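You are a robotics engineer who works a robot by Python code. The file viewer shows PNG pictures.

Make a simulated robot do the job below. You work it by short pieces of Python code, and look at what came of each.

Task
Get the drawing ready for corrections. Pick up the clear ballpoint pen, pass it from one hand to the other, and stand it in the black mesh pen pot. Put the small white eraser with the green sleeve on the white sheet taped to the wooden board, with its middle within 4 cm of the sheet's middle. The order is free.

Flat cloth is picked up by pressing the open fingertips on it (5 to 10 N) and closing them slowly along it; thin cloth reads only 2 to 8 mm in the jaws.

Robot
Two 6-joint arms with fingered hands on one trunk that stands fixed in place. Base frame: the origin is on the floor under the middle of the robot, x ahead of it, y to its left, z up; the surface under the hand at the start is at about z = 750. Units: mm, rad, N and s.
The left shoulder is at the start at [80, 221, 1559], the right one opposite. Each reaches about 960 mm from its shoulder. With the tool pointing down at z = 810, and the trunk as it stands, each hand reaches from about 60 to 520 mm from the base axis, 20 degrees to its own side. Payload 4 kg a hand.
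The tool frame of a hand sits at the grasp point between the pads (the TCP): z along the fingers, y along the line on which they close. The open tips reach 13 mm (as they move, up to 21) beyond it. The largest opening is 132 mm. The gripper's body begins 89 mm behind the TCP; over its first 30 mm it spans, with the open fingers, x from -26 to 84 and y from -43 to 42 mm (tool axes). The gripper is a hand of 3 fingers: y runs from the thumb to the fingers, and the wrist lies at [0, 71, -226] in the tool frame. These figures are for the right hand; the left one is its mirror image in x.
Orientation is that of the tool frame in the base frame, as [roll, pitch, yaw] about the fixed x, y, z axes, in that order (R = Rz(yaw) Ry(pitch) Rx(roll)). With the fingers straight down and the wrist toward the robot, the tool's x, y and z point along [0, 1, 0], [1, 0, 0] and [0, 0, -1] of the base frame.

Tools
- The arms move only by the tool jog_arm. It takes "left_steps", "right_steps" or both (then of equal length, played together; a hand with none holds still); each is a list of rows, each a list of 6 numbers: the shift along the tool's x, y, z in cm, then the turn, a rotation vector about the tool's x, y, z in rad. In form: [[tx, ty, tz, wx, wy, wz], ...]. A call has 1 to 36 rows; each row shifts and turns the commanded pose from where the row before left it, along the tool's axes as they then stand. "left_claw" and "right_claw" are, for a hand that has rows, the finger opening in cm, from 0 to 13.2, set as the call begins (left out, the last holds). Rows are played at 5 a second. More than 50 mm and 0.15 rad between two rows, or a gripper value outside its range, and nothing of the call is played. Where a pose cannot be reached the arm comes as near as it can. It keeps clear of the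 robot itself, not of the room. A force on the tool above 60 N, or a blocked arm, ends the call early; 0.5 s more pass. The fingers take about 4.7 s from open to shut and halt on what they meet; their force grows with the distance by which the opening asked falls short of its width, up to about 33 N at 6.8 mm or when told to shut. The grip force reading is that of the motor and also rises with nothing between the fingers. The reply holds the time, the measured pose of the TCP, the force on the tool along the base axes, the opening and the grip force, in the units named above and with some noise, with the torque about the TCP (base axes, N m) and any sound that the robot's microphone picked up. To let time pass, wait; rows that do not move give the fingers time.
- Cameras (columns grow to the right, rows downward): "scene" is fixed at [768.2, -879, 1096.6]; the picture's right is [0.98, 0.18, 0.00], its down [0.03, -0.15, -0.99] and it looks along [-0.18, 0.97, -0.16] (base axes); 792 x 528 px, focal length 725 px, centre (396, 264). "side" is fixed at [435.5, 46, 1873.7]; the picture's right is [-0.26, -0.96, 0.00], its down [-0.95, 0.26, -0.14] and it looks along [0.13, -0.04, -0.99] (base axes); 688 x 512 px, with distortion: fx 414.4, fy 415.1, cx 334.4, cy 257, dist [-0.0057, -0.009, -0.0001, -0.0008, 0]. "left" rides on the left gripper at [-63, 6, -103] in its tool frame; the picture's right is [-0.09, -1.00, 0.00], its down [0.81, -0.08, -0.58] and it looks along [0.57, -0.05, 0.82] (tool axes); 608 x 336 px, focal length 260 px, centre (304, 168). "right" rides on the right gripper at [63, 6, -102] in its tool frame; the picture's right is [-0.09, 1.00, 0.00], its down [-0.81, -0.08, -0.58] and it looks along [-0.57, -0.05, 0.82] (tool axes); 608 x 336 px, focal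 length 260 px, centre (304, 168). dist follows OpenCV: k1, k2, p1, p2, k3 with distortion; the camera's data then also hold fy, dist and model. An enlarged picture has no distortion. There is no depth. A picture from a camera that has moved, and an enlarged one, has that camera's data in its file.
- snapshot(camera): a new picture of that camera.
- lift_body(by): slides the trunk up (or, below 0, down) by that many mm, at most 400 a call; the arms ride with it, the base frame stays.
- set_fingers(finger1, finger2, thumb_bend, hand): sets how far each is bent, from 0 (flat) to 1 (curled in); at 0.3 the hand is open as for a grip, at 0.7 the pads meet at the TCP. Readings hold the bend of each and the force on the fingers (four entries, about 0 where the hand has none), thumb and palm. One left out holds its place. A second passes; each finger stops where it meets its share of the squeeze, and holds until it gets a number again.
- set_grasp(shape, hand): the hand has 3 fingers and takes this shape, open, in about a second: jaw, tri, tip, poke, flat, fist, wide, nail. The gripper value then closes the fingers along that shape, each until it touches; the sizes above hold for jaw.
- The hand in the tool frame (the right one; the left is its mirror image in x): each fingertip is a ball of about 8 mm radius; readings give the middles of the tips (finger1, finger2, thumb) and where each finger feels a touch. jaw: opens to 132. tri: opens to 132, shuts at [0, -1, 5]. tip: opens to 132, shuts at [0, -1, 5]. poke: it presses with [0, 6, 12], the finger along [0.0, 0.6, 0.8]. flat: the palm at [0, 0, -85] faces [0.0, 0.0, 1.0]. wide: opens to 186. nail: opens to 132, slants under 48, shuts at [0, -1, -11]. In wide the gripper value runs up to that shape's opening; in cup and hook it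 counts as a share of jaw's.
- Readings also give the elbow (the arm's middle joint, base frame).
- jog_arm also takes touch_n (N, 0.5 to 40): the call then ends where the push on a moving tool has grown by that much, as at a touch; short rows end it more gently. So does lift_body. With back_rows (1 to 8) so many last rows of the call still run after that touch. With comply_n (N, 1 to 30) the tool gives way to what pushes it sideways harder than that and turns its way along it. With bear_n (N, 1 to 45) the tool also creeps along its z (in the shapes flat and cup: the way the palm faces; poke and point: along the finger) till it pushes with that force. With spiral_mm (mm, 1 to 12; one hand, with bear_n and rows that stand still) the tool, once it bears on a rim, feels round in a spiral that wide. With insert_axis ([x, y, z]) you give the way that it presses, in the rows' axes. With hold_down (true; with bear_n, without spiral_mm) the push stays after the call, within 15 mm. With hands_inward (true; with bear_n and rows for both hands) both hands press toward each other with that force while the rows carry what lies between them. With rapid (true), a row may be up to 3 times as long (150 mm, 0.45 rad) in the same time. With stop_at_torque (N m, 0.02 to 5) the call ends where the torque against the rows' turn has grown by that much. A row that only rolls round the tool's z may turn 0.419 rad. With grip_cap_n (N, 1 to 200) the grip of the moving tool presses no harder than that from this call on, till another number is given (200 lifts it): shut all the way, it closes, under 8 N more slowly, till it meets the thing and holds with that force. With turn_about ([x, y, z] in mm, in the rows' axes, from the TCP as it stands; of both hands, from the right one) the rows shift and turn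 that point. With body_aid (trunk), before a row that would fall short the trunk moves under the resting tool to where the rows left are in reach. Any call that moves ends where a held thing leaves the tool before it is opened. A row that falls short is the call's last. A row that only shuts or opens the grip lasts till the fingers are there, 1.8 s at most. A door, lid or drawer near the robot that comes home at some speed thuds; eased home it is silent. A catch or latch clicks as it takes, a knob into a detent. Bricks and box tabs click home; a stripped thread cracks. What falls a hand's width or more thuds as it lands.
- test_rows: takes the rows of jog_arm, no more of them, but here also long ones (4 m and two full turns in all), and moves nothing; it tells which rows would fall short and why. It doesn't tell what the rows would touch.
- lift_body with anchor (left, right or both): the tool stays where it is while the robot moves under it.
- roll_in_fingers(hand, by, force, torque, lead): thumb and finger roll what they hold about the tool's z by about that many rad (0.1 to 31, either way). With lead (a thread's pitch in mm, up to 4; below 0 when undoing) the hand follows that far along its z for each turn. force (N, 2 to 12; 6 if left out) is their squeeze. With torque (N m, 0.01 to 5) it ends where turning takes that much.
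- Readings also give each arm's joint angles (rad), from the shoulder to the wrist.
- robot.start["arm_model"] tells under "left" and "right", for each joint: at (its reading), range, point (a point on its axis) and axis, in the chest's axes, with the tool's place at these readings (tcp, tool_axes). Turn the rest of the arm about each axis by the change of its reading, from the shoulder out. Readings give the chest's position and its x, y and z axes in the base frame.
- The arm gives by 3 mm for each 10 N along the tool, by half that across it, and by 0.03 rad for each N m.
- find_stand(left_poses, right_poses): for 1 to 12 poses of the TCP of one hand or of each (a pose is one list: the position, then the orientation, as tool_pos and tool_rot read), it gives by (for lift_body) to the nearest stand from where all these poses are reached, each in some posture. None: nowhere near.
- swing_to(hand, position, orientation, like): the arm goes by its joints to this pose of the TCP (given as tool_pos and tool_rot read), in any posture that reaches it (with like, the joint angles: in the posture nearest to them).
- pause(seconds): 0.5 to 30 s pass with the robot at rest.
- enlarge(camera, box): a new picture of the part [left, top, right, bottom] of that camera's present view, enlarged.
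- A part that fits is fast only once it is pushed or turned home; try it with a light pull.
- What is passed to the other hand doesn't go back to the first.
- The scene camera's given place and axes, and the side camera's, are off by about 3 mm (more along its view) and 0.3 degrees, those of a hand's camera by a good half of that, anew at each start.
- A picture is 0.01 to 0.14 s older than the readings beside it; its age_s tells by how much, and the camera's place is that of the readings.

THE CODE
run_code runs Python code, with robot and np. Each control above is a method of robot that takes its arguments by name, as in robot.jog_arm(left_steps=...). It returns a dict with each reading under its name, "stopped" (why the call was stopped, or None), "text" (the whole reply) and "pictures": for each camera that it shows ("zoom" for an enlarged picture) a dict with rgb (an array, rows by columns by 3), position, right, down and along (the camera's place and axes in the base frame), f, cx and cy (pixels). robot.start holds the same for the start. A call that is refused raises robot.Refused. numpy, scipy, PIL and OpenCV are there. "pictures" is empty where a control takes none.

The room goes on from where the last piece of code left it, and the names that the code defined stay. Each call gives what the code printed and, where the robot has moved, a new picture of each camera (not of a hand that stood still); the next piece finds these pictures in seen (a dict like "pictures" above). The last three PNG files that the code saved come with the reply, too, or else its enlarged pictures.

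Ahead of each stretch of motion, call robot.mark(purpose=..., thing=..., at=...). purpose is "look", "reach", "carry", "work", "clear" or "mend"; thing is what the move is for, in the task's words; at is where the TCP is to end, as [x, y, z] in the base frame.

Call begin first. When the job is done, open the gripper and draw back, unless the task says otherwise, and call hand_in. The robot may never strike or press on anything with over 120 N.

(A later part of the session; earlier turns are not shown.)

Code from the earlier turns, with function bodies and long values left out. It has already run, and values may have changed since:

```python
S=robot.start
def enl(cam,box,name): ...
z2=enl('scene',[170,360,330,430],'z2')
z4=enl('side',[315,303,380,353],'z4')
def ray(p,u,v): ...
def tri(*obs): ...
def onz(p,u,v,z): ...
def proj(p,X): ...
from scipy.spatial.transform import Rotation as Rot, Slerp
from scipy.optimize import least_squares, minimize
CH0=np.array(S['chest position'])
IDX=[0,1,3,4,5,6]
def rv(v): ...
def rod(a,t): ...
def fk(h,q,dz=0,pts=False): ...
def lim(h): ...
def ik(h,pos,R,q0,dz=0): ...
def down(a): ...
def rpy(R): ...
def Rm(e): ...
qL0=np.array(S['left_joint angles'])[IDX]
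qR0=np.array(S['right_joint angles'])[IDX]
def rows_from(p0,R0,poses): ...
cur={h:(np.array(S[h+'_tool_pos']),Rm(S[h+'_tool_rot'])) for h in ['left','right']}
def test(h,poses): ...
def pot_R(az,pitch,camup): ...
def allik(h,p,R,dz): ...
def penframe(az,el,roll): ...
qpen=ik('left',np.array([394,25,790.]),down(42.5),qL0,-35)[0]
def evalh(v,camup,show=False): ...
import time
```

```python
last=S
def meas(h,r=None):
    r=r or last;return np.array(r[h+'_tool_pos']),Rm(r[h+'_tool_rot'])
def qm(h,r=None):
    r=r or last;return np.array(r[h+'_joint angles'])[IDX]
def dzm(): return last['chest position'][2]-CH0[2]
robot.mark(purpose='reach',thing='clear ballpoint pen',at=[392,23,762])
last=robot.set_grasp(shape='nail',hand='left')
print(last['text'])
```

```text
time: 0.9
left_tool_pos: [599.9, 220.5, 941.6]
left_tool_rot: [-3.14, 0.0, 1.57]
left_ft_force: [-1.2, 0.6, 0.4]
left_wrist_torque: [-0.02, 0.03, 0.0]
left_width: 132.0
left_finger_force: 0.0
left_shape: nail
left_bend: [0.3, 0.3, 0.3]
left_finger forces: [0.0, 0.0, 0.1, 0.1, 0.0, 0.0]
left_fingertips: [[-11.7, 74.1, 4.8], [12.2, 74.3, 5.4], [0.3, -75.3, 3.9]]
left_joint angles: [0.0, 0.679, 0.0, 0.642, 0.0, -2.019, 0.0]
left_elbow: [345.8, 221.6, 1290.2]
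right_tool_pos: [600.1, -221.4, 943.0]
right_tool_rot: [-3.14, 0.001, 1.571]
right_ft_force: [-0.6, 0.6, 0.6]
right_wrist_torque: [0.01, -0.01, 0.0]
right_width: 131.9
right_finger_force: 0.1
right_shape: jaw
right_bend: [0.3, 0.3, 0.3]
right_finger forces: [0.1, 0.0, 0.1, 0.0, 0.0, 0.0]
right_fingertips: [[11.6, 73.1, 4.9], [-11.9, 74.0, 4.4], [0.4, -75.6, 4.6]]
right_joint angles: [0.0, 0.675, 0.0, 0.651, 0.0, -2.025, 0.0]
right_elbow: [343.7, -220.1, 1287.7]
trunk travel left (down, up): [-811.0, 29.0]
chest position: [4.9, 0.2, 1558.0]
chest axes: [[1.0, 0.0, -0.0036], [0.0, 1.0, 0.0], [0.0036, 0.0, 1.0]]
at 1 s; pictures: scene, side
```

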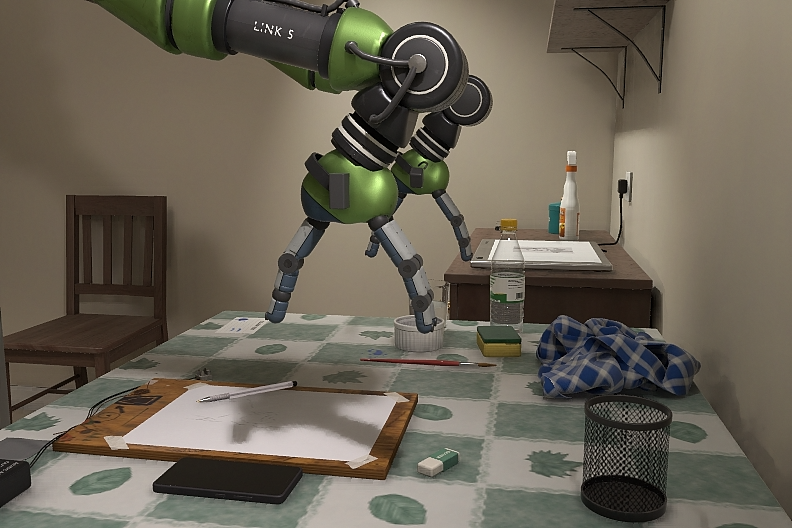

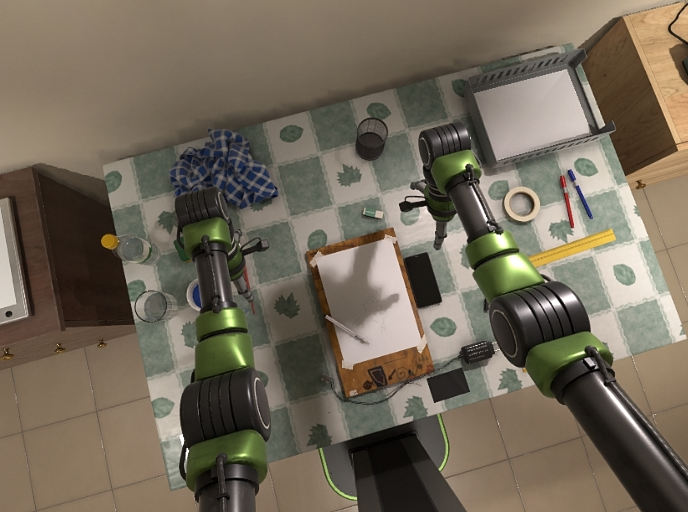

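```python
def ease(n):
    t=np.arange(1,n+1)/n;return 0.5*(t*t*(3-2*t))+0.5*(0.5-0.5*np.cos(np.pi*t))
def lin(p0,R0,p1,R1,n,s=None):
    w=Rot.from_matrix(R0.T@R1).as_rotvec();p0=np.array(p0,float);p1=np.array(p1,float)
    return [(p0+(p1-p0)*t,R0@rv(w*t)) for t in (ease(n) if s is None else s)]
def jpath(h,p1,R1,n,qg=None,p0=None,R0=None,q0=None,dz=None):
    dz=dzm() if dz is None else dz
    if p0 is None: p0,R0=cur[h]
    qa=ik(h,p0,R0,qm(h) if q0 is None else q0,dz)[0]
    qb,e,m=ik(h,np.array(p1,float),R1,qa if qg is None else qg,dz)
    print('qa',qa,'qb',qb,round(e,5),round(m,3))
    out=[fk(h,qa+(qb-qa)*t,dz) for t in ease(n)];out[-1]=(np.array(p1,float),R1)
    return out
def info(h,poses,verbose=True,dz=None):
    rows=np.array(rows_from(*cur[h],poses));q=qm(h);dz=dzm() if dz is None else dz
    print(h,'n',len(rows),'max step mm',np.linalg.norm(rows[:,:3],axis=1).max()*10,'rad',np.linalg.norm(rows[:,3:],axis=1).max())
    for p,R in poses:
        q,e,m=ik(h,p,R,q,dz)
        if verbose: print(np.round(p),np.round(R[:,2],2),np.round(q,2),round(e,4),round(m,2))
def go(left=None,right=None,**kw):
    global last
    a={}
    if left is not None: a['left_steps']=rows_from(*cur['left'],left)
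    if right is not None: a['right_steps']=rows_from(*cur['right'],right)
    last=robot.jog_arm(**a,**kw)
    for h,ps in [('left',left),('right',right)]:
        if ps is not None:
            if last['stopped'] or 'bear_n' in kw: cur[h]=meas(h)
            else: cur[h]=(np.array(ps[-1][0],float),ps[-1][1])
    print('stopped:',last['stopped']);print(last['text'])
    return last
P=jpath('left',[388,20,825],down(42.5),15)
info('left',P);print(test('left',P))
```

```text
qa [-0.     0.712  0.576 -0.    -1.988 -0.   ] qb [-0.618  0.249  0.97  -0.143 -1.903 -0.21 ] 0.0 0.104
left n 15 max step mm 33.35212446069208 rad 0.0846576588263404
[598. 217. 940.] [-0.  0. -1.] [-0.01  0.71  0.58 -0.   -1.99 -0.  ] 0.0 0.02
[594. 207. 935.] [-0.  0. -1.] [-0.03  0.69  0.59 -0.01 -1.98 -0.01] 0.0 0.02
[586. 191. 927.] [-0.  0. -1.] [-0.06  0.67  0.62 -0.01 -1.98 -0.02] 0.0 0.03
[575. 171. 917.] [ 0.  0. -1.] [-0.11  0.63  0.64 -0.02 -1.97 -0.04] 0.0 0.03
[561. 148. 906.] [ 0.  0. -1.] [-0.16  0.59  0.68 -0.04 -1.97 -0.05] 0.0 0.04
[543. 125. 893.] [ 0.  0. -1.] [-0.22  0.55  0.71 -0.05 -1.96 -0.07] 0.0 0.05
[522. 102. 881.] [ 0. -0. -1.] [-0.28  0.5   0.75 -0.06 -1.95 -0.09] 0.0 0.06
[499.  81. 869.] [ 0. -0. -1.] [-0.34  0.46  0.79 -0.08 -1.94 -0.12] 0.0 0.07
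[476.  63. 858.] [ 0. -0. -1.] [-0.4   0.41  0.83 -0.09 -1.93 -0.14] 0.0 0.07
[453.  48. 848.] [ 0. -0. -1.] [-0.46  0.37  0.87 -0.11 -1.92 -0.16] 0.0 0.08
[432.  37. 840.] [ 0. -0. -1.] [-0.51  0.33  0.9  -0.12 -1.92 -0.17] 0.0 0.09
[414.  29. 833.] [ 0. -0. -1.] [-0.56  0.3   0.93 -0.13 -1.91 -0.19] 0.0 0.1
[400.  24. 829.] [ 0. -0. -1.] [-0.59  0.27  0.95 -0.14 -1.91 -0.2 ] 0.0 0.1
[391.  21. 826.] [ 0. -0. -1.] [-0.61  0.25  0.96 -0.14 -1.9  -0.21] 0.0 0.1
[388.  20. 825.] [ 0.  0. -1.] [-0.62  0.25  0.97 -0.14 -1.9  -0.21] 0.0 0.1
every row is in reach
left fingertips at the last pose, as now bent (base frame): [[428.0, -43.0, 821.0], [446.0, -27.0, 821.0], [336.0, 75.0, 822.0]]
at 1 s; pictures: scene, side
```

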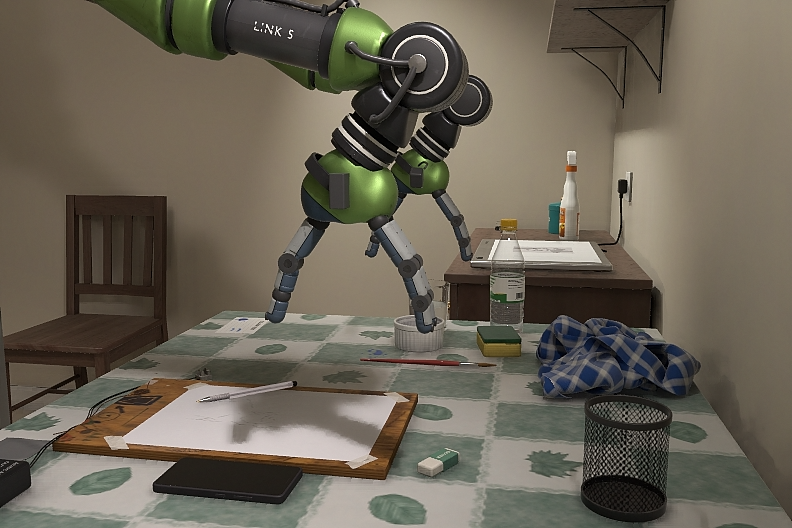

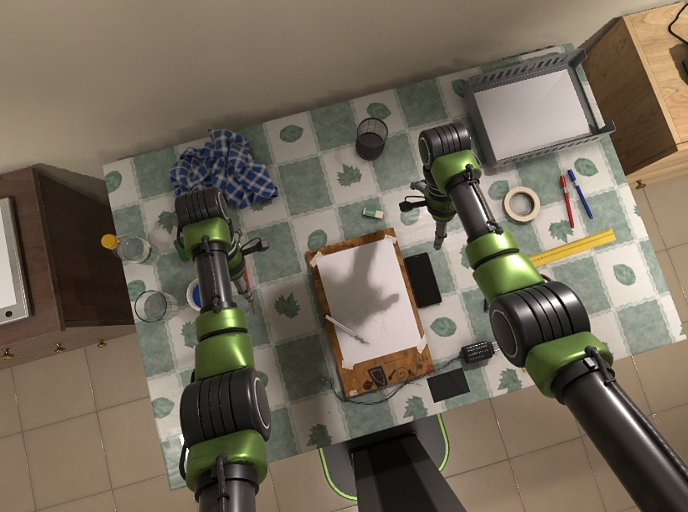

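```python
robot.mark(purpose='reach',thing='clear ballpoint pen',at=[388,20,762])
P=jpath('left',[388,20,825],down(42.5),18)
go(left=P,left_claw=2.0)
zl=enl('left',[154,60,454,300],'zl')
```

```text
qa [-0.     0.712  0.576 -0.    -1.988 -0.   ] qb [-0.618  0.249  0.97  -0.143 -1.903 -0.21 ] 0.0 0.104
stopped: None
time: 5.8
left_tool_pos: [386.7, 20.7, 827.3]
left_tool_rot: [-3.141, 0.0, 0.743]
left_ft_force: [0.6, 0.6, 0.4]
left_wrist_torque: [0.0, 0.0, -0.01]
left_width: 19.9
left_finger_force: 0.1
left_shape: nail
left_bend: [0.7, 0.7, 0.48]
left_finger forces: [0.0, 0.0, 0.1, 0.1, 0.0, 0.0]
left_fingertips: [[-12.1, 18.5, -11.4], [12.0, 18.4, -11.0], [0.0, -18.9, -11.6]]
left_joint angles: [-0.623, 0.227, 0.0, 1.009, -0.141, -1.918, -0.206]
left_elbow: [178.0, 148.3, 1204.0]
right_tool_pos: [599.7, -221.7, 943.1]
right_tool_rot: [-3.14, 0.001, 1.571]
right_ft_force: [0.4, 1.1, 1.0]
right_wrist_torque: [0.02, -0.02, -0.01]
right_width: 131.9
right_finger_force: 0.0
right_shape: jaw
right_bend: [0.3, 0.3, 0.3]
right_finger forces: [0.1, 0.0, 0.1, 0.0, 0.0, 0.0]
right_fingertips: [[11.6, 73.1, 4.9], [-11.9, 74.0, 4.4], [0.4, -75.6, 4.6]]
right_joint angles: [0.0, 0.681, 0.0, 0.644, 0.0, -2.021, 0.0]
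right_elbow: [346.9, -219.3, 1292.3]
left joints allow a turn about the tool's z of: [2.793, -3.316]
trunk travel left (down, up): [-811.0, 29.0]
chest position: [3.5, 0.0, 1557.4]
chest axes: [[1.0, 0.0, -0.0028], [0.0, 1.0, 0.0006], [0.0028, -0.0006, 1.0]]
zl {'position': array([346.6, -25.6, 928.8]), 'right': array([-0.741,  0.671, -0.001]), 'down': array([0.548, 0.606, 0.576]), 'along': array([ 0.387,  0.427, -0.817]), 'f': 363.6, 'cx': 304.0, 'cy': 151.2, 'age_s': 0.121, 'rgb': (336, 608, 3)}
at 6 s; pictures: scene, left, side, zl.png
```

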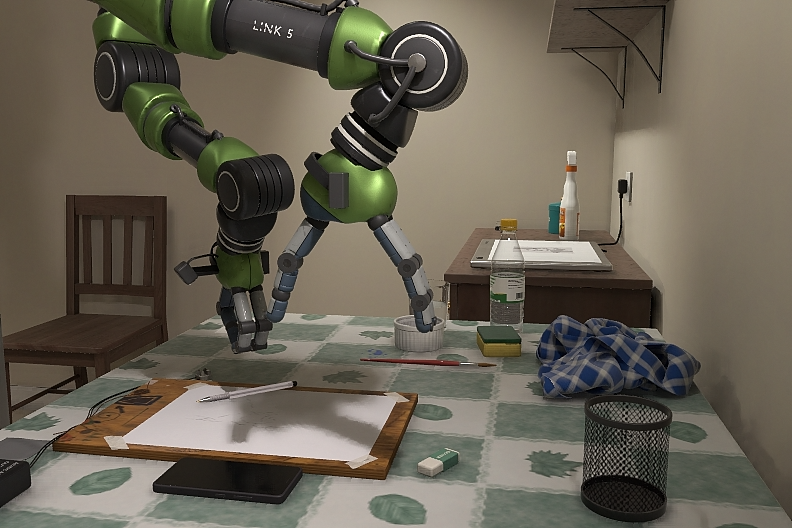

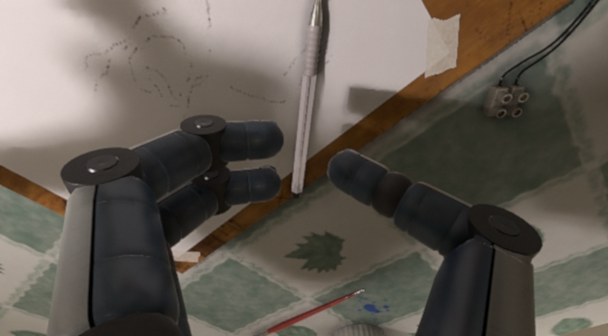

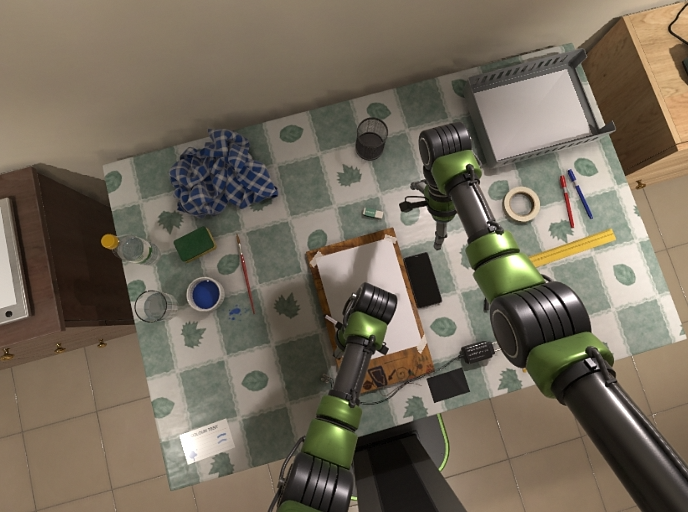

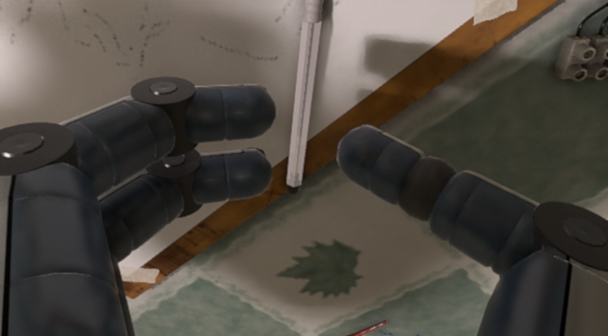

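```python
za=enl('left',[260,0,360,110],'za')
zb=enl('left',[250,110,360,210],'zb')
print(seen['left']['position'])
p,R=meas('left')
for t in last['left_fingertips']: print(proj(zb,p+R@t))
```

```text
za {'position': array([346.6, -25.6, 928.8]), 'right': array([-0.741,  0.671, -0.001]), 'down': array([0.548, 0.606, 0.576]), 'along': array([ 0.387,  0.427, -0.817]), 'f': 793.2, 'cx': 285.7, 'cy': 513.2, 'age_s': 0.121, 'rgb': (336, 608, 3)}
zb {'position': array([346.6, -25.6, 928.8]), 'right': array([-0.741,  0.671, -0.001]), 'down': array([0.548, 0.606, 0.576]), 'along': array([ 0.387,  0.427, -0.817]), 'f': 872.5, 'cx': 300.6, 'cy': 194.9, 'age_s': 0.121, 'rgb': (336, 608, 3)}
[346.6 -25.6 928.8]
[163.128  81.409]
[164.05  242.231]
[461.347 192.121]
at 6 s; pictures: za.png, zb.png
```

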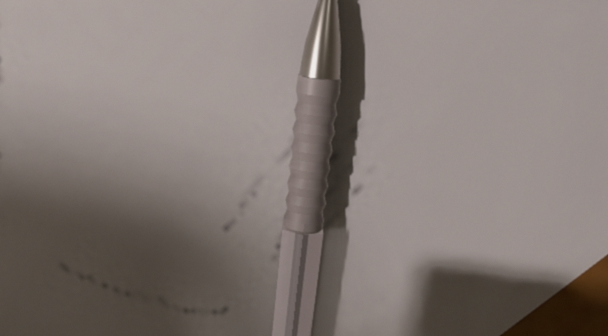

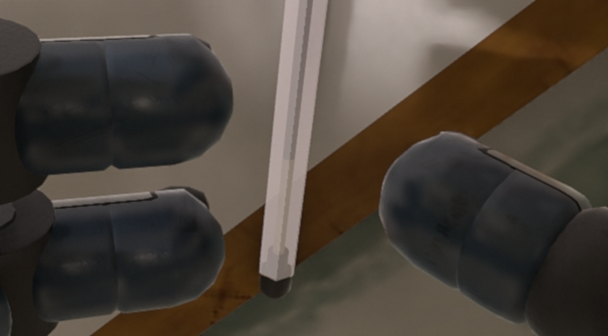

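```python
for z in [764,767]:
    a=onz(za,319,78,z+2);b=onz(za,303,232,z+2);c=onz(zb,275,287,z)
    d=(c-a)[:2];d/=np.linalg.norm(d);print(a,b,c,np.degrees(np.arctan2(d[1],d[0])),'grasp',c[:2]-80*d)
print(tri((z4,100,121),(zb,275,287)),tri((z2,628,206),(zb,275,287)),tri((z2,295,267),(za,303,232)),tri((z2,197,286),(za,319,78)))
print(cur['left'][0],meas('left')[0])
```

```text
[354.536  -7.968 766.   ] [374.755  10.554 766.   ] [448.331  77.097 764.   ] 42.20609608519762 grasp [389.072  23.353]
[354.39   -8.293 769.   ] [374.237   9.888 769.   ] [446.479  75.228 767.   ] 42.20689265046539 grasp [387.221  21.483]
(array([444.57 ,  72.965, 770.358]), [0.2, 0.2]) (array([447.887,  76.461, 766.335]), [1.0, 1.0]) (array([374.75 ,  10.467, 766.699]), [0.1, 0.1]) (array([354.574,  -7.985, 766.433]), [0.1, 0.1])
[388.  20. 825.] [386.7  20.7 827.3]
at 6 s; pictures: none, as the robot has not moved
```

```python
def body(by,**kw):
    global last
    z0=last['chest position'][2]
    last=robot.lift_body(by=by,**kw)
    an=kw.get('anchor')
    for h in ['left','right']:
        if an not in (h,'both'): cur[h]=(cur[h][0]+[0,0,by],cur[h][1])
    print('body',last['stopped'],last['chest position'],last['left_tool_pos'],last['right_tool_pos'])
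body(-35)
p,R=cur['left'];pm=meas('left')[0]
tg=p+np.array([388.2,22.5,755])-pm
ps=[(p+(tg-p)*np.array([min(1,t*2),min(1,t*2),t]),R) for t in list(np.linspace(0,0.72,7)[1:])+list(np.linspace(.72,1,8)[1:])]
go(left=ps,touch_n=3)
zb=enl('left',[220,90,390,230],'zb')
```

```text
body None [3.8, -1.4, 1522.7] [385.8, 19.6, 791.5] [599.1, -222.5, 907.4]
stopped: stopped in row 12 (left hand): the force on the tool changed by as much as was asked; the commanded pose now lies on the row's line, as far along as the tool got
time: 9.8
left_tool_pos: [388.4, 22.2, 761.3]
left_tool_rot: [-3.141, 0.0, 0.743]
left_ft_force: [0.8, -0.4, 0.9]
left_wrist_torque: [0.01, 0.0, 0.03]
left_width: 19.9
left_finger_force: 0.0
left_shape: nail
left_bend: [0.7, 0.7, 0.48]
left_finger forces: [0.0, 0.0, 0.0, 0.0, 0.1, 0.1]
left_fingertips: [[-12.1, 18.5, -11.4], [12.0, 18.4, -11.0], [0.0, -18.9, -11.6]]
left_joint angles: [-0.614, 0.291, 0.0, 0.813, -0.141, -1.787, -0.195]
left_elbow: [199.4, 139.0, 1174.1]
right_tool_pos: [600.3, -222.2, 908.6]
right_tool_rot: [-3.14, 0.001, 1.571]
right_ft_force: [-0.6, -0.2, 0.5]
right_wrist_torque: [0.01, -0.01, 0.04]
right_width: 131.9
right_finger_force: 0.0
right_shape: jaw
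right_bend: [0.3, 0.3, 0.3]
right_finger forces: [0.1, 0.0, 0.1, 0.1, 0.1, 0.0]
right_fingertips: [[11.6, 73.1, 4.9], [-11.9, 74.0, 4.4], [0.4, -75.6, 4.6]]
right_joint angles: [0.0, 0.682, 0.0, 0.639, 0.0, -2.019, 0.0]
right_elbow: [346.1, -224.6, 1254.2]
left joints allow a turn about the tool's z of: [2.793, -3.316]
trunk travel left (down, up): [-776.0, 64.0]
chest position: [4.5, -1.4, 1521.6]
chest axes: [[1.0, 0.0, -0.003], [0.0, 1.0, 0.0007], [0.003, -0.0007, 1.0]]
stopped in row 12 (left hand): the force on the tool changed by as much as was asked; the commanded pose now lies on the row's line, as far along as the tool got
zb {'position': array([348.1, -23.8, 863.1]), 'right': array([-0.741,  0.672, -0.001]), 'down': array([0.549, 0.607, 0.575]), 'along': array([ 0.387,  0.426, -0.818]), 'f': 623.2, 'cx': 301.6, 'cy': 187.2, 'age_s': 0.138, 'rgb': (336, 608, 3)}
at 10 s; pictures: scene, right, left, side, zb.png
```

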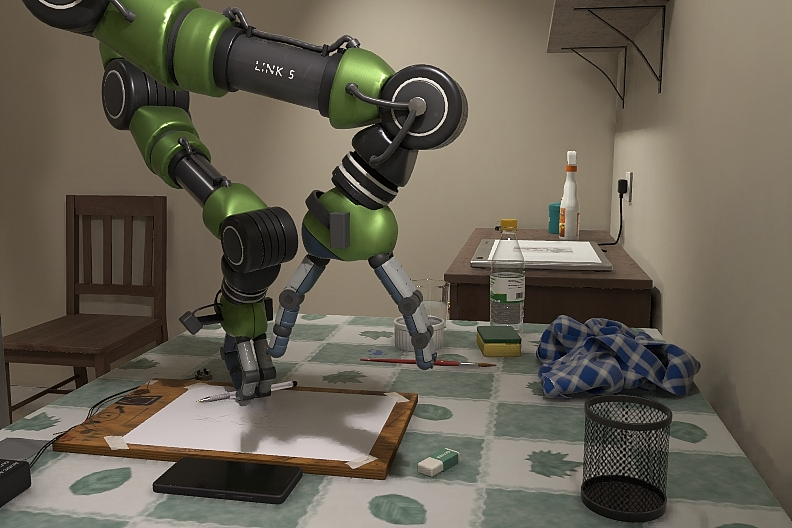

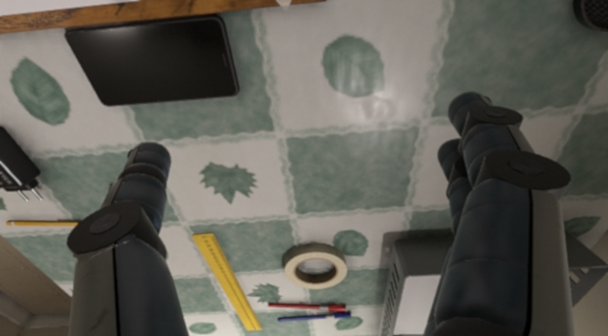

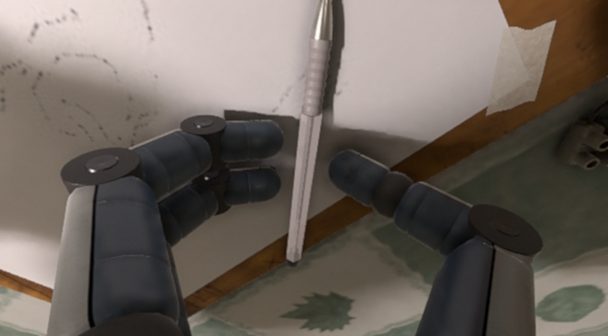

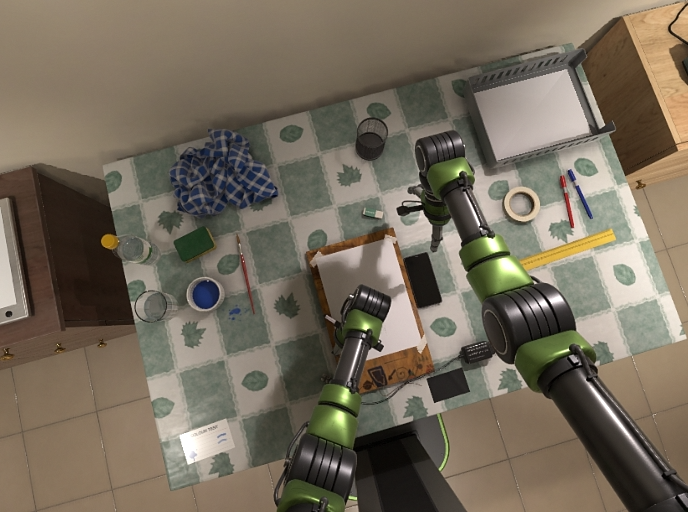

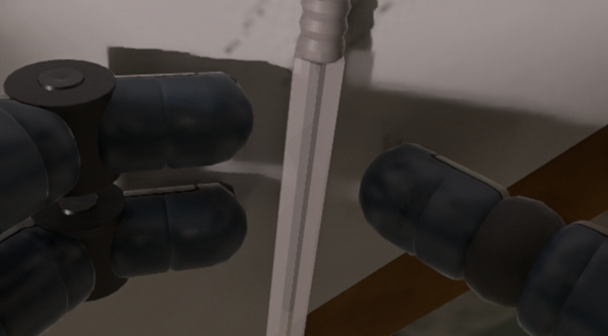

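```python
def brief(h):
    print(h,last['stopped'],{k[len(h)+1:]:last[k] for k in last if k.startswith(h+'_') and k[len(h)+1:] not in('elbow','shape')})
go(left=[cur['left']]*3,bear_n=3)
go(left=[cur['left']]*4,left_claw=0,bear_n=3,grip_cap_n=5)
zb=enl('left',[220,90,390,230],'zb')
```

```text
stopped: None
time: 10.6
left_tool_pos: [388.1, 22.4, 761.2]
left_tool_rot: [-3.141, 0.0, 0.743]
left_ft_force: [0.0, -0.7, 2.1]
left_mean force: [0.51, 0.28, 2.6]
left_wrist_torque: [0.04, 0.06, -0.07]
left_width: 19.9
left_finger_force: 0.0
left_shape: nail
left_bend: [0.7, 0.7, 0.48]
left_finger forces: [0.1, 0.0, 0.0, 0.0, 0.1, 0.0]
left_fingertips: [[-12.1, 18.5, -11.4], [12.0, 18.4, -11.0], [0.0, -18.9, -11.6]]
left_joint angles: [-0.614, 0.293, 0.0, 0.81, -0.143, -1.785, -0.195]
left_elbow: [197.1, 136.9, 1173.8]
right_tool_pos: [599.9, -221.9, 908.7]
right_tool_rot: [-3.14, 0.001, 1.571]
right_ft_force: [0.8, 0.5, 0.5]
right_mean force: [-0.18, -0.19, -0.33]
right_wrist_torque: [0.0, -0.01, -0.03]
right_width: 131.9
right_finger_force: 0.0
right_shape: jaw
right_bend: [0.3, 0.3, 0.3]
right_finger forces: [0.0, 0.0, 0.0, 0.1, 0.0, 0.0]
right_fingertips: [[11.6, 73.1, 4.9], [-11.9, 74.0, 4.4], [0.4, -75.6, 4.6]]
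right_joint angles: [0.0, 0.682, 0.0, 0.637, 0.0, -2.018, 0.0]
right_elbow: [346.1, -224.6, 1254.2]
left joints allow a turn about the tool's z of: [2.793, -3.316]
trunk travel left (down, up): [-776.0, 64.0]
chest position: [4.0, -1.1, 1521.7]
chest axes: [[1.0, 0.0001, -0.0026], [-0.0001, 1.0, 0.0005], [0.0026, -0.0005, 1.0]]
stopped: None
time: 13.6
left_tool_pos: [388.8, 22.4, 758.9]
left_tool_rot: [-3.141, -0.001, 0.743]
left_ft_force: [0.8, 0.4, 4.1]
left_mean force: [-0.17, 0.35, 3.05]
left_wrist_torque: [0.02, 0.01, -0.01]
left_width: 3.6
left_finger_force: 4.6
left_shape: nail
left_bend: [0.77, 0.77, 0.51]
left_finger forces: [2.4, 2.4, 0.0, 0.1, 5.3, 0.1]
left_fingertips: [[-11.7, 2.4, -11.3], [11.8, 2.9, -10.5], [-0.3, -15.8, -12.3]]
left_touch: [[-11.5, -3.3, -7.4], [12.8, -3.8, -8.5], [-0.1, -10.5, -9.2]]
left_joint angles: [-0.614, 0.297, 0.0, 0.801, -0.141, -1.78, -0.194]
left_elbow: [196.2, 135.8, 1174.8]
right_tool_pos: [599.8, -221.5, 907.4]
right_tool_rot: [-3.14, 0.001, 1.571]
right_ft_force: [-0.6, -0.4, -0.2]
right_mean force: [0.0, -0.04, -0.03]
right_wrist_torque: [0.0, 0.0, -0.02]
right_width: 131.9
right_finger_force: 0.1
right_shape: jaw
right_bend: [0.3, 0.3, 0.3]
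right_finger forces: [0.0, 0.0, 0.0, 0.1, 0.1, 0.0]
right_fingertips: [[11.6, 73.1, 4.9], [-11.9, 74.0, 4.4], [0.4, -75.6, 4.6]]
right_joint angles: [0.0, 0.682, 0.0, 0.637, 0.0, -2.018, 0.0]
right_elbow: [346.1, -224.6, 1254.2]
left joints allow a turn about the tool's z of: [2.793, -3.316]
trunk travel left (down, up): [-776.0, 64.0]
chest position: [3.0, -0.9, 1523.3]
chest axes: [[1.0, 0.0, -0.0025], [0.0, 1.0, 0.0006], [0.0025, -0.0006, 1.0]]
zb {'position': array([348.2, -23.2, 861.4]), 'right': array([-0.741,  0.672,  0.001]), 'down': array([0.55 , 0.605, 0.576]), 'along': array([ 0.386,  0.427, -0.818]), 'f': 623.2, 'cx': 301.6, 'cy': 187.2, 'age_s': 0.129, 'rgb': (336, 608, 3)}
at 14 s; pictures: scene, left, side, zb.png
```

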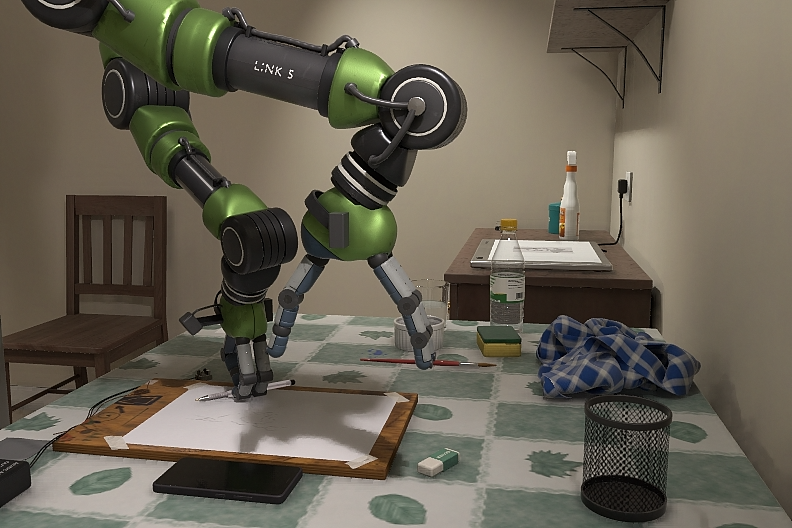

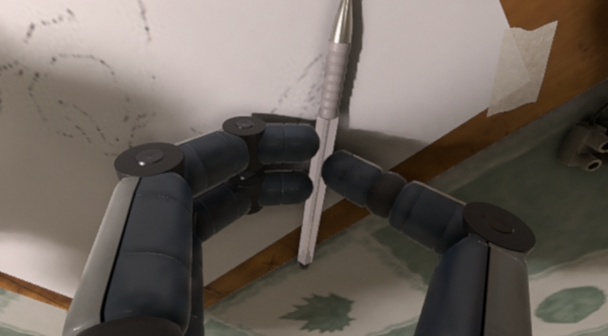

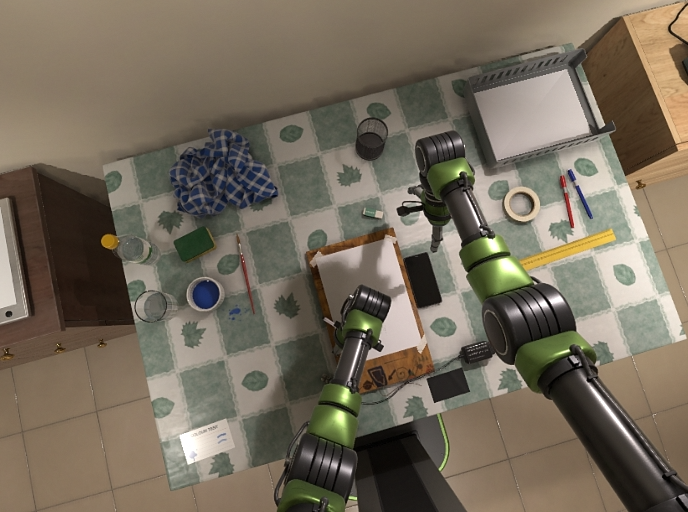

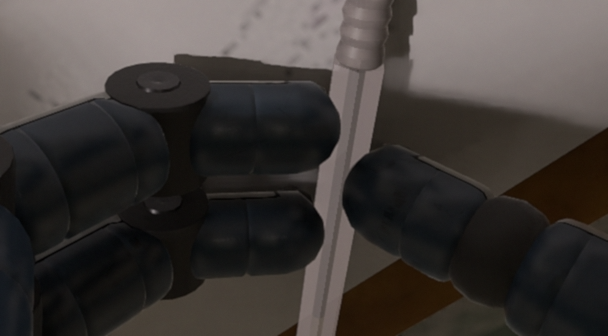

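```python
robot.mark(purpose='carry',thing='clear ballpoint pen',at=[610,0,1040])
p,R=cur['left']
go(left=[(p+[0,0,8*i],R) for i in range(1,5)])
zb=enl('left',[220,90,390,230],'zb')
zs=enl('scene',[170,320,330,420],'zs')
```

```text
stopped: None
time: 14.9
left_tool_pos: [388.8, 25.2, 791.8]
left_tool_rot: [-3.141, -0.001, 0.743]
left_ft_force: [-0.8, -0.8, -0.4]
left_wrist_torque: [-0.04, 0.03, -0.01]
left_width: 3.7
left_finger_force: 5.0
left_shape: nail
left_bend: [0.77, 0.77, 0.51]
left_finger forces: [1.7, 1.8, 0.2, 0.0, 3.4, 0.0]
left_fingertips: [[-11.7, 2.4, -11.3], [11.8, 2.9, -10.5], [-0.3, -15.8, -12.3]]
left_touch: [[-11.2, -3.0, -7.8], [11.2, -3.9, -8.3], [-0.1, -10.0, -9.1]]
left_joint angles: [-0.614, 0.229, 0.0, 1.007, -0.148, -1.916, -0.215]
left_elbow: [181.5, 150.4, 1168.9]
right_tool_pos: [600.0, -221.4, 907.5]
right_tool_rot: [-3.14, 0.001, 1.571]
right_ft_force: [-0.4, 0.5, 0.6]
right_wrist_torque: [0.0, 0.0, 0.01]
right_width: 131.9
right_finger_force: 0.0
right_shape: jaw
right_bend: [0.3, 0.3, 0.3]
right_finger forces: [0.1, 0.0, 0.0, 0.0, 0.0, 0.1]
right_fingertips: [[11.6, 73.1, 4.9], [-11.9, 74.0, 4.4], [0.4, -75.6, 4.6]]
right_joint angles: [0.0, 0.682, 0.0, 0.639, 0.0, -2.019, 0.0]
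right_elbow: [346.1, -224.6, 1254.2]
left joints allow a turn about the tool's z of: [2.793, -3.316]
trunk travel left (down, up): [-776.0, 64.0]
chest position: [3.3, -0.8, 1523.3]
chest axes: [[1.0, 0.0, -0.0027], [0.0, 1.0, 0.0005], [0.0027, -0.0005, 1.0]]
zb {'position': array([349.7, -22.8, 894.2]), 'right': array([-0.743,  0.67 , -0.001]), 'down': array([0.547, 0.607, 0.576]), 'along': array([ 0.386,  0.428, -0.817]), 'f': 623.2, 'cx': 301.6, 'cy': 187.2, 'age_s': 0.138, 'rgb': (336, 608, 3)}
zs {'position': array([ 768.2, -879. , 1096.6]), 'right': array([0.984, 0.181, 0.   ]), 'down': array([ 0.028, -0.153, -0.988]), 'along': array([-0.178,  0.972, -0.155]), 'f': 3590.4, 'cx': 1118.7, 'cy': -260.7, 'age_s': 0.123, 'rgb': (528, 792, 3)}
at 15 s; pictures: scene, left, side, zb.png, zs.png
```

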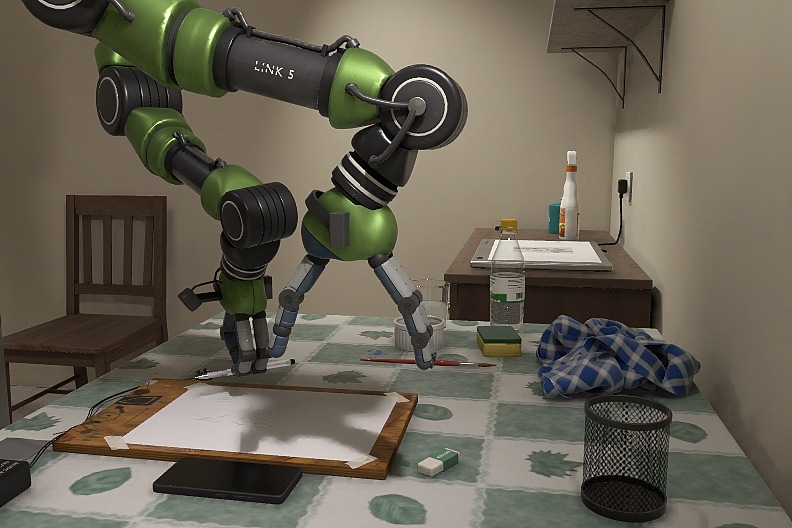

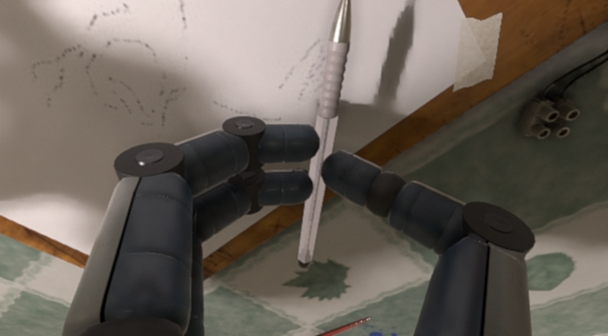

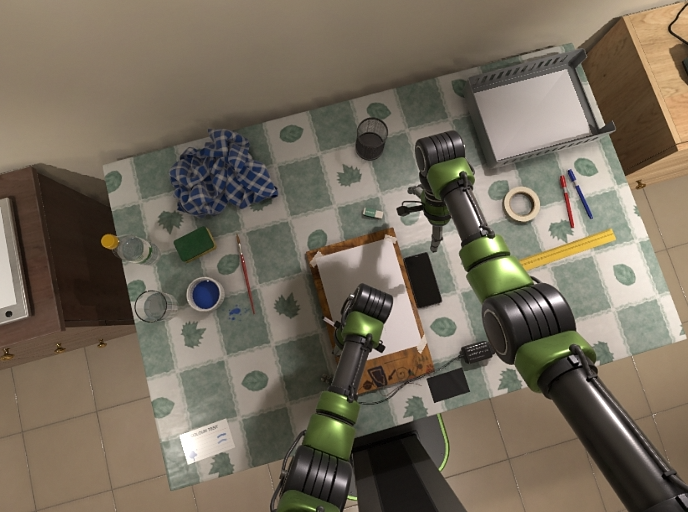

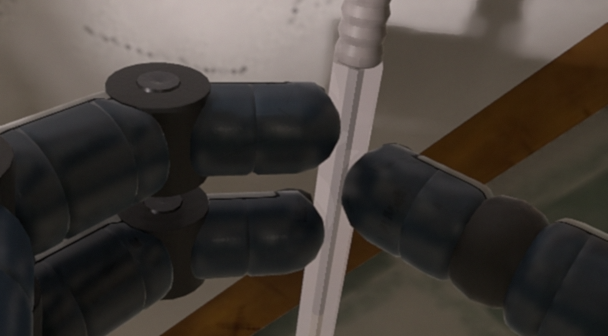

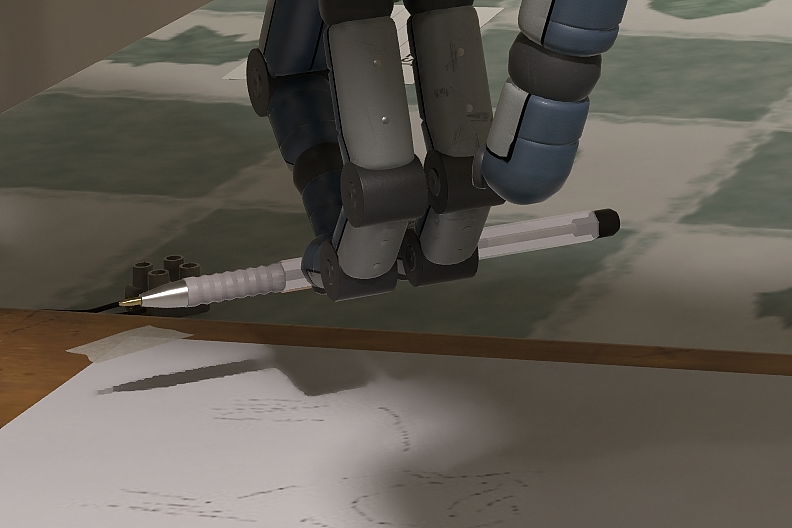

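```python
cur['left']=meas('left');cur['right']=meas('right')
p,R=meas('left')
for nm,o in [('end',((seen['left'],304,263),(zs,616,221))),('grip',((zb,358,66),(zs,284,277))),('cone',((seen['left'],340,42),(zs,187,292)))]:
    X,e=tri(*o);print(nm,X,e,R.T@(X-p))
RLh=penframe(*np.radians([12.5,50,-64]));RRh=penframe(*np.radians([12.5,50,46]))
pLh=np.array([612,0,1035.])
penL=np.array([58,-6.7,-7.3])
pRh=pLh+RLh@penL+RRh[:,2]*2
pRpre=pRh-RRh[:,2]*60
N=22
PL=jpath('left',pLh,RLh,N,qg=np.array([-0.212,0.051,1.596,0.253,-0.753,-1.462]))
PR=jpath('right',pRpre,RRh,N,qg=np.array([0.027,0.465,1.052,1.507,-1.757,0.693]))
def spheres(h,p,R,w=40,pen=None):
    s=1 if h=='right' else -1
    L=[([0,w/2+8,5],22),([0,-w/2-8,5],12),([0,w/2+25,-45],26),([0,-w/2-25,-45],16),([0,0,-115],48),([0,25,-170],42),([0,71,-226],62),([s*63,6,-102],28)]
    if pen is not None: L+=[([x,-6,-7],5) for x in np.linspace(pen[0],pen[1],10)]
    return [(p+R@np.array(c,float),r) for c,r in L]
def mind(A,B): return min(np.linalg.norm(a-b)-r-s for a,r in A for b,s in B)
info('left',PL);info('right',PR)
print([round(mind(spheres('left',*a,w=8,pen=(-64,80)),spheres('right',*b,w=max(50,132-5.5*i)))) for i,(a,b) in enumerate(zip(PL,PR))])
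print([round(min(c[2]-r for c,r in spheres('left',*a,w=8,pen=(-64,80))[8:])) for a in PL])
print(robot.test_rows(left_steps=rows_from(*cur['left'],PL+[PL[-1]]),right_steps=rows_from(*cur['right'],PR+[(pRh,RRh)]))['text'])
```

```text
end [443.822  81.453 797.464] [0.5, 0.5] [78.581 -4.208 -5.583]
grip [371.315  15.315 797.699] [0.5, 0.5] [-19.558  -4.553  -5.916]
cone [351.079  -3.038 797.803] [0.2, 0.2] [-46.877  -4.726  -6.047]
qa [-0.607  0.239  0.989 -0.151 -1.911 -0.22 ] qb [-0.211  0.002  1.653  0.119 -0.718 -1.389] 0.0 0.913
qa [ 0.001  0.712  0.577 -0.002 -1.989 -0.001] qb [ 0.064  0.373  1.26   1.539 -1.802  0.751] 0.0 0.206
left n 22 max step mm 26.18596220197402 rad 0.12337654198192992
[390.  24. 792.] [ 0.   -0.01 -1.  ] [-0.6   0.24  0.99 -0.15 -1.9  -0.23] 0.0 0.1
[394.  21. 792.] [ 0.01 -0.04 -1.  ] [-0.6   0.23  1.   -0.14 -1.88 -0.25] 0.0 0.12
[401.  16. 792.] [ 0.03 -0.08 -1.  ] [-0.59  0.23  1.02 -0.14 -1.85 -0.28] 0.0 0.15
[410.   9. 793.] [ 0.05 -0.13 -0.99] [-0.57  0.22  1.04 -0.13 -1.81 -0.32] 0.0 0.2
[421.   1. 796.] [ 0.08 -0.2  -0.98] [-0.56  0.21  1.07 -0.12 -1.76 -0.37] 0.0 0.25
[435.  -7. 800.] [ 0.11 -0.28 -0.95] [-0.54  0.2   1.11 -0.1  -1.7  -0.43] 0.0 0.31
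[450. -15. 808.] [ 0.15 -0.35 -0.92] [-0.51  0.18  1.14 -0.09 -1.63 -0.49] 0.0 0.38
[467. -23. 818.] [ 0.19 -0.43 -0.88] [-0.49  0.17  1.19 -0.07 -1.56 -0.57] 0.0 0.45
[484. -30. 831.] [ 0.23 -0.51 -0.83] [-0.46  0.15  1.23 -0.05 -1.48 -0.64] 0.0 0.53
[502. -35. 846.] [ 0.27 -0.57 -0.77] [-0.44  0.14  1.27 -0.03 -1.4  -0.72] 0.0 0.61
[520. -38. 864.] [ 0.31 -0.63 -0.71] [-0.41  0.12  1.32 -0.02 -1.31 -0.8 ] 0.0 0.69
[536. -39. 884.] [ 0.35 -0.68 -0.65] [-0.38  0.1   1.37  0.   -1.23 -0.89] 0.0 0.78
[552. -38. 906.] [ 0.38 -0.72 -0.58] [-0.35  0.09  1.41  0.02 -1.15 -0.97] 0.0 0.86
[565. -35. 927.] [ 0.41 -0.75 -0.52] [-0.33  0.07  1.46  0.04 -1.07 -1.04] 0.0 0.94
[577. -30. 949.] [ 0.44 -0.77 -0.47] [-0.3   0.06  1.5   0.06 -1.   -1.12] 0.0 1.01
[587. -25. 969.] [ 0.46 -0.78 -0.42] [-0.28  0.04  1.54  0.07 -0.93 -1.18] 0.0 1.03
[595. -19. 987.] [ 0.48 -0.79 -0.38] [-0.26  0.03  1.57  0.09 -0.87 -1.24] 0.0 1.0
[ 602.  -13. 1003.] [ 0.49 -0.8  -0.34] [-0.24  0.02  1.6   0.1  -0.82 -1.29] 0.0 0.97
[ 606.   -8. 1017.] [ 0.5  -0.8  -0.32] [-0.23  0.01  1.62  0.11 -0.77 -1.33] 0.0 0.94
[ 609.   -4. 1027.] [ 0.51 -0.8  -0.3 ] [-0.22  0.01  1.64  0.11 -0.74 -1.36] 0.0 0.93
[ 611.   -1. 1033.] [ 0.52 -0.8  -0.29] [-0.21  0.    1.65  0.12 -0.72 -1.38] 0.0 0.92
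[ 612.    0. 1035.] [ 0.52 -0.8  -0.28] [-0.21  0.    1.65  0.12 -0.72 -1.39] 0.0 0.91
right n 22 max step mm 21.164833446903458 rad 0.10371930404222246
[ 600. -220.  907.] [ 0.  0. -1.] [ 0.    0.71  0.58  0.01 -1.99  0.  ] 0.0 0.02
[ 602. -216.  907.] [ 0.01  0.02 -1.  ] [ 0.    0.7   0.59  0.03 -1.98  0.02] 0.0 0.02
[ 604. -209.  907.] [ 0.02  0.05 -1.  ] [ 0.    0.7   0.61  0.07 -1.98  0.04] 0.0 0.03
[ 607. -200.  907.] [ 0.04  0.08 -1.  ] [ 0.01  0.68  0.63  0.13 -1.97  0.06] 0.0 0.03
[ 610. -188.  909.] [ 0.07  0.12 -0.99] [ 0.01  0.67  0.66  0.19 -1.97  0.09] 0.0 0.04
[ 614. -175.  911.] [ 0.09  0.17 -0.98] [ 0.01  0.65  0.7   0.27 -1.96  0.13] 0.0 0.05
[ 618. -161.  916.] [ 0.12  0.23 -0.97] [ 0.02  0.63  0.74  0.36 -1.95  0.18] 0.0 0.06
[ 623. -146.  922.] [ 0.15  0.28 -0.95] [ 0.02  0.61  0.78  0.46 -1.93  0.22] 0.0 0.07
[ 627. -130.  931.] [ 0.19  0.34 -0.92] [ 0.02  0.59  0.82  0.56 -1.92  0.27] 0.0 0.09
[ 632. -115.  942.] [ 0.22  0.4  -0.89] [ 0.03  0.57  0.87  0.66 -1.91  0.32] 0.0 0.1
[ 635. -100.  956.] [ 0.25  0.46 -0.85] [ 0.03  0.54  0.92  0.77 -1.9   0.37] 0.0 0.11
[638. -86. 971.] [ 0.27  0.52 -0.81] [ 0.04  0.52  0.97  0.88 -1.88  0.43] 0.0 0.12
[639. -74. 988.] [ 0.3   0.57 -0.76] [ 0.04  0.5   1.01  0.98 -1.87  0.48] 0.0 0.14
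[ 640.  -63. 1006.] [ 0.32  0.62 -0.72] [ 0.05  0.47  1.06  1.08 -1.86  0.53] 0.0 0.15
[ 639.  -54. 1024.] [ 0.33  0.67 -0.67] [ 0.05  0.45  1.1   1.18 -1.85  0.57] 0.0 0.16
[ 638.  -46. 1042.] [ 0.34  0.71 -0.62] [ 0.05  0.43  1.14  1.27 -1.83  0.62] 0.0 0.17
[ 636.  -40. 1059.] [ 0.35  0.74 -0.57] [ 0.06  0.42  1.17  1.34 -1.83  0.66] 0.0 0.18
[ 634.  -36. 1074.] [ 0.36  0.77 -0.53] [ 0.06  0.4   1.2   1.41 -1.82  0.69] 0.0 0.19
[ 631.  -33. 1086.] [ 0.36  0.79 -0.5 ] [ 0.06  0.39  1.23  1.47 -1.81  0.71] 0.0 0.2
[ 629.  -31. 1096.] [ 0.36  0.81 -0.47] [ 0.06  0.38  1.25  1.51 -1.81  0.73] 0.0 0.2
[ 628.  -30. 1101.] [ 0.36  0.81 -0.45] [ 0.06  0.38  1.26  1.53 -1.8   0.75] 0.0 0.2
[ 627.  -30. 1104.] [ 0.36  0.82 -0.45] [ 0.06  0.37  1.26  1.54 -1.8   0.75] 0.0 0.21
[124, 125, 125, 126, 127, 129, 127, 111, 93, 77, 65, 55, 47, 42, 37, 34, 31, 30, 29, 29, 28, 28]
[793, 792, 791, 791, 791, 795, 801, 812, 827, 841, 854, 868, 883, 898, 913, 928, 942, 955, 965, 973, 978, 979]
every row is in reach
left fingertips at the last pose, as now bent (base frame): [[597.0, 3.0, 1030.0], [612.0, 6.0, 1048.0], [614.0, 17.0, 1029.0]]
right fingertips at the last pose, as now bent (base frame): [[708.0, -15.0, 1051.0], [693.0, -19.0, 1033.0], [597.0, 65.0, 1111.0]]
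at 15 s; pictures: scene, side
```

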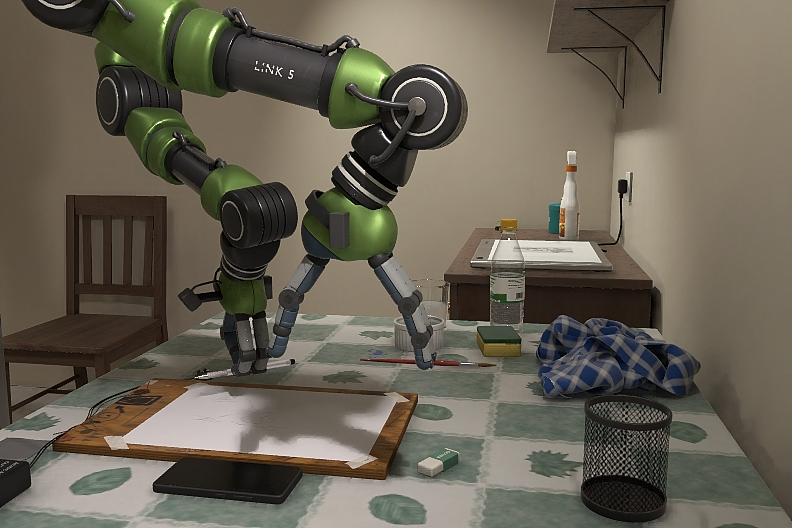

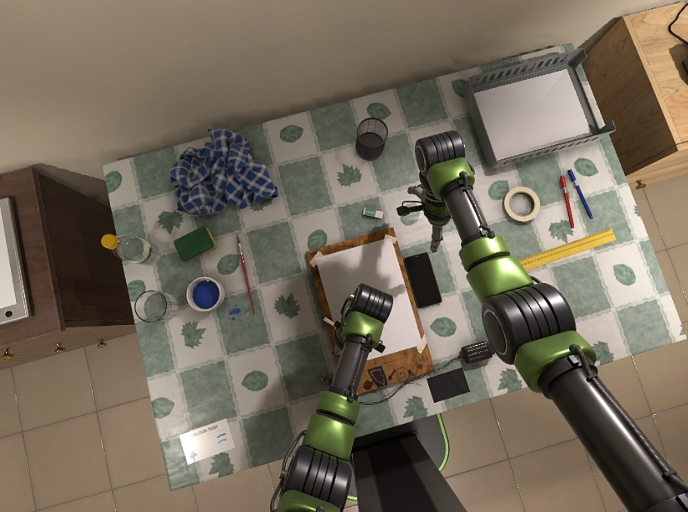

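```python
penL=np.array([57,-5.5,-6.3])
pRh=pLh+RLh@penL+RRh[:,2]*2
pRpre=pRh-RRh[:,2]*60
PLj=jpath('left',pLh,RLh,N,qg=np.array([-0.212,0.051,1.596,0.253,-0.753,-1.462]))
PLl=lin(*cur['left'],pLh,RLh,N)
PL=[(0.2*a[0]+0.8*b[0],a[1]) for a,b in zip(PLj,PLl)]
PR=jpath('right',pRpre,RRh,N,qg=np.array([0.027,0.465,1.052,1.507,-1.757,0.693]))
info('left',PL,False)
D=[round(mind(spheres('left',*a,w=8,pen=(-64,80)),spheres('right',*b,w=max(44,132-5.5*i)))) for i,(a,b) in enumerate(zip(PL,PR))];print(D)
t=robot.test_rows(left_steps=rows_from(*cur['left'],PL),right_steps=rows_from(*cur['right'],PR))['text'];print(t)
if t.startswith('every row') and min(D)>20:
    robot.mark(purpose='carry',thing='clear ballpoint pen',at=[float(v) for v in pLh])
    go(left=PL,right=PR,right_claw=4.4)
    zs=enl('scene',[300,190,540,350],'zs')
    zr=enl('right',[170,40,440,260],'zr')
```

```text
qa [-0.607  0.239  0.989 -0.151 -1.911 -0.22 ] qb [-0.211  0.002  1.653  0.119 -0.718 -1.389] 0.0 0.913
qa [ 0.001  0.712  0.577 -0.002 -1.989 -0.001] qb [ 0.067  0.371  1.262  1.539 -1.805  0.75 ] 0.0 0.202
left n 22 max step mm 23.62834916032834 rad 0.12337654198192992
[125, 127, 130, 135, 142, 150, 150, 133, 117, 101, 84, 69, 57, 47, 40, 35, 33, 33, 32, 30, 27, 26]
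every row is in reach
left fingertips at the last pose, as now bent (base frame): [[597.0, 3.0, 1030.0], [612.0, 7.0, 1048.0], [614.0, 17.0, 1029.0]]
right fingertips at the last pose, as now bent (base frame): [[685.0, -67.0, 1077.0], [670.0, -70.0, 1059.0], [575.0, 14.0, 1138.0]]
stopped: None
time: 20.4
left_tool_pos: [610.2, -1.6, 1033.2]
left_tool_rot: [2.023, -0.873, 0.221]
left_ft_force: [-0.3, 0.7, 0.1]
left_wrist_torque: [0.01, 0.01, -0.01]
left_width: 3.7
left_finger_force: 5.2
left_shape: nail
left_bend: [0.77, 0.77, 0.51]
left_finger forces: [1.7, 1.6, 0.1, 0.1, 3.4, 0.0]
left_fingertips: [[-11.7, 2.4, -11.3], [11.8, 2.9, -10.5], [-0.3, -15.8, -12.3]]
left_touch: [[-11.3, -2.8, -7.7], [11.8, -3.6, -7.9], [0.4, -10.0, -8.6]]
left_joint angles: [-0.22, -0.009, 0.0, 1.665, 0.106, -0.714, -1.374]
left_elbow: [115.3, 211.4, 1150.3]
right_tool_pos: [624.2, -30.1, 1104.1]
right_tool_rot: [-2.338, -0.871, 0.22]
right_ft_force: [0.7, -0.4, -0.3]
right_wrist_torque: [0.0, -0.02, -0.02]
right_width: 44.0
right_finger_force: 0.0
right_shape: jaw
right_bend: [0.57, 0.57, 0.56]
right_finger forces: [0.0, 0.0, 0.0, 0.0, 0.0, 0.0]
right_fingertips: [[12.6, 30.0, 5.0], [-13.1, 29.8, 5.1], [0.5, -31.0, 4.1]]
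right_joint angles: [0.065, 0.354, 0.0, 1.295, 1.543, -1.803, 0.768]
right_elbow: [244.2, -232.1, 1184.6]
left joints allow a turn about the tool's z of: [0.524, -5.236]
right joints allow a turn about the tool's z of: [2.094, -0.873]
trunk travel left (down, up): [-776.0, 64.0]
chest position: [3.0, -0.2, 1523.7]
chest axes: [[1.0, 0.0, -0.0024], [0.0, 1.0, 0.0002], [0.0024, -0.0002, 1.0]]
zs {'position': array([ 768.2, -879. , 1096.6]), 'right': array([0.984, 0.181, 0.   ]), 'down': array([ 0.028, -0.153, -0.988]), 'along': array([-0.178,  0.972, -0.155]), 'f': 2393.6, 'cx': 316.8, 'cy': 244.2, 'age_s': 0.134, 'rgb': (528, 792, 3)}
zr {'position': array([ 631.8, -108. , 1193.5]), 'right': array([ 0.625, -0.571, -0.533]), 'down': array([-0.774, -0.541, -0.329]), 'along': array([-0.101,  0.618, -0.779]), 'f': 396.6, 'cx': 302.5, 'cy': 195.5, 'age_s': 0.129, 'rgb': (336, 608, 3)}
at 20 s; pictures: scene, right, left, side, zs.png, zr.png
```

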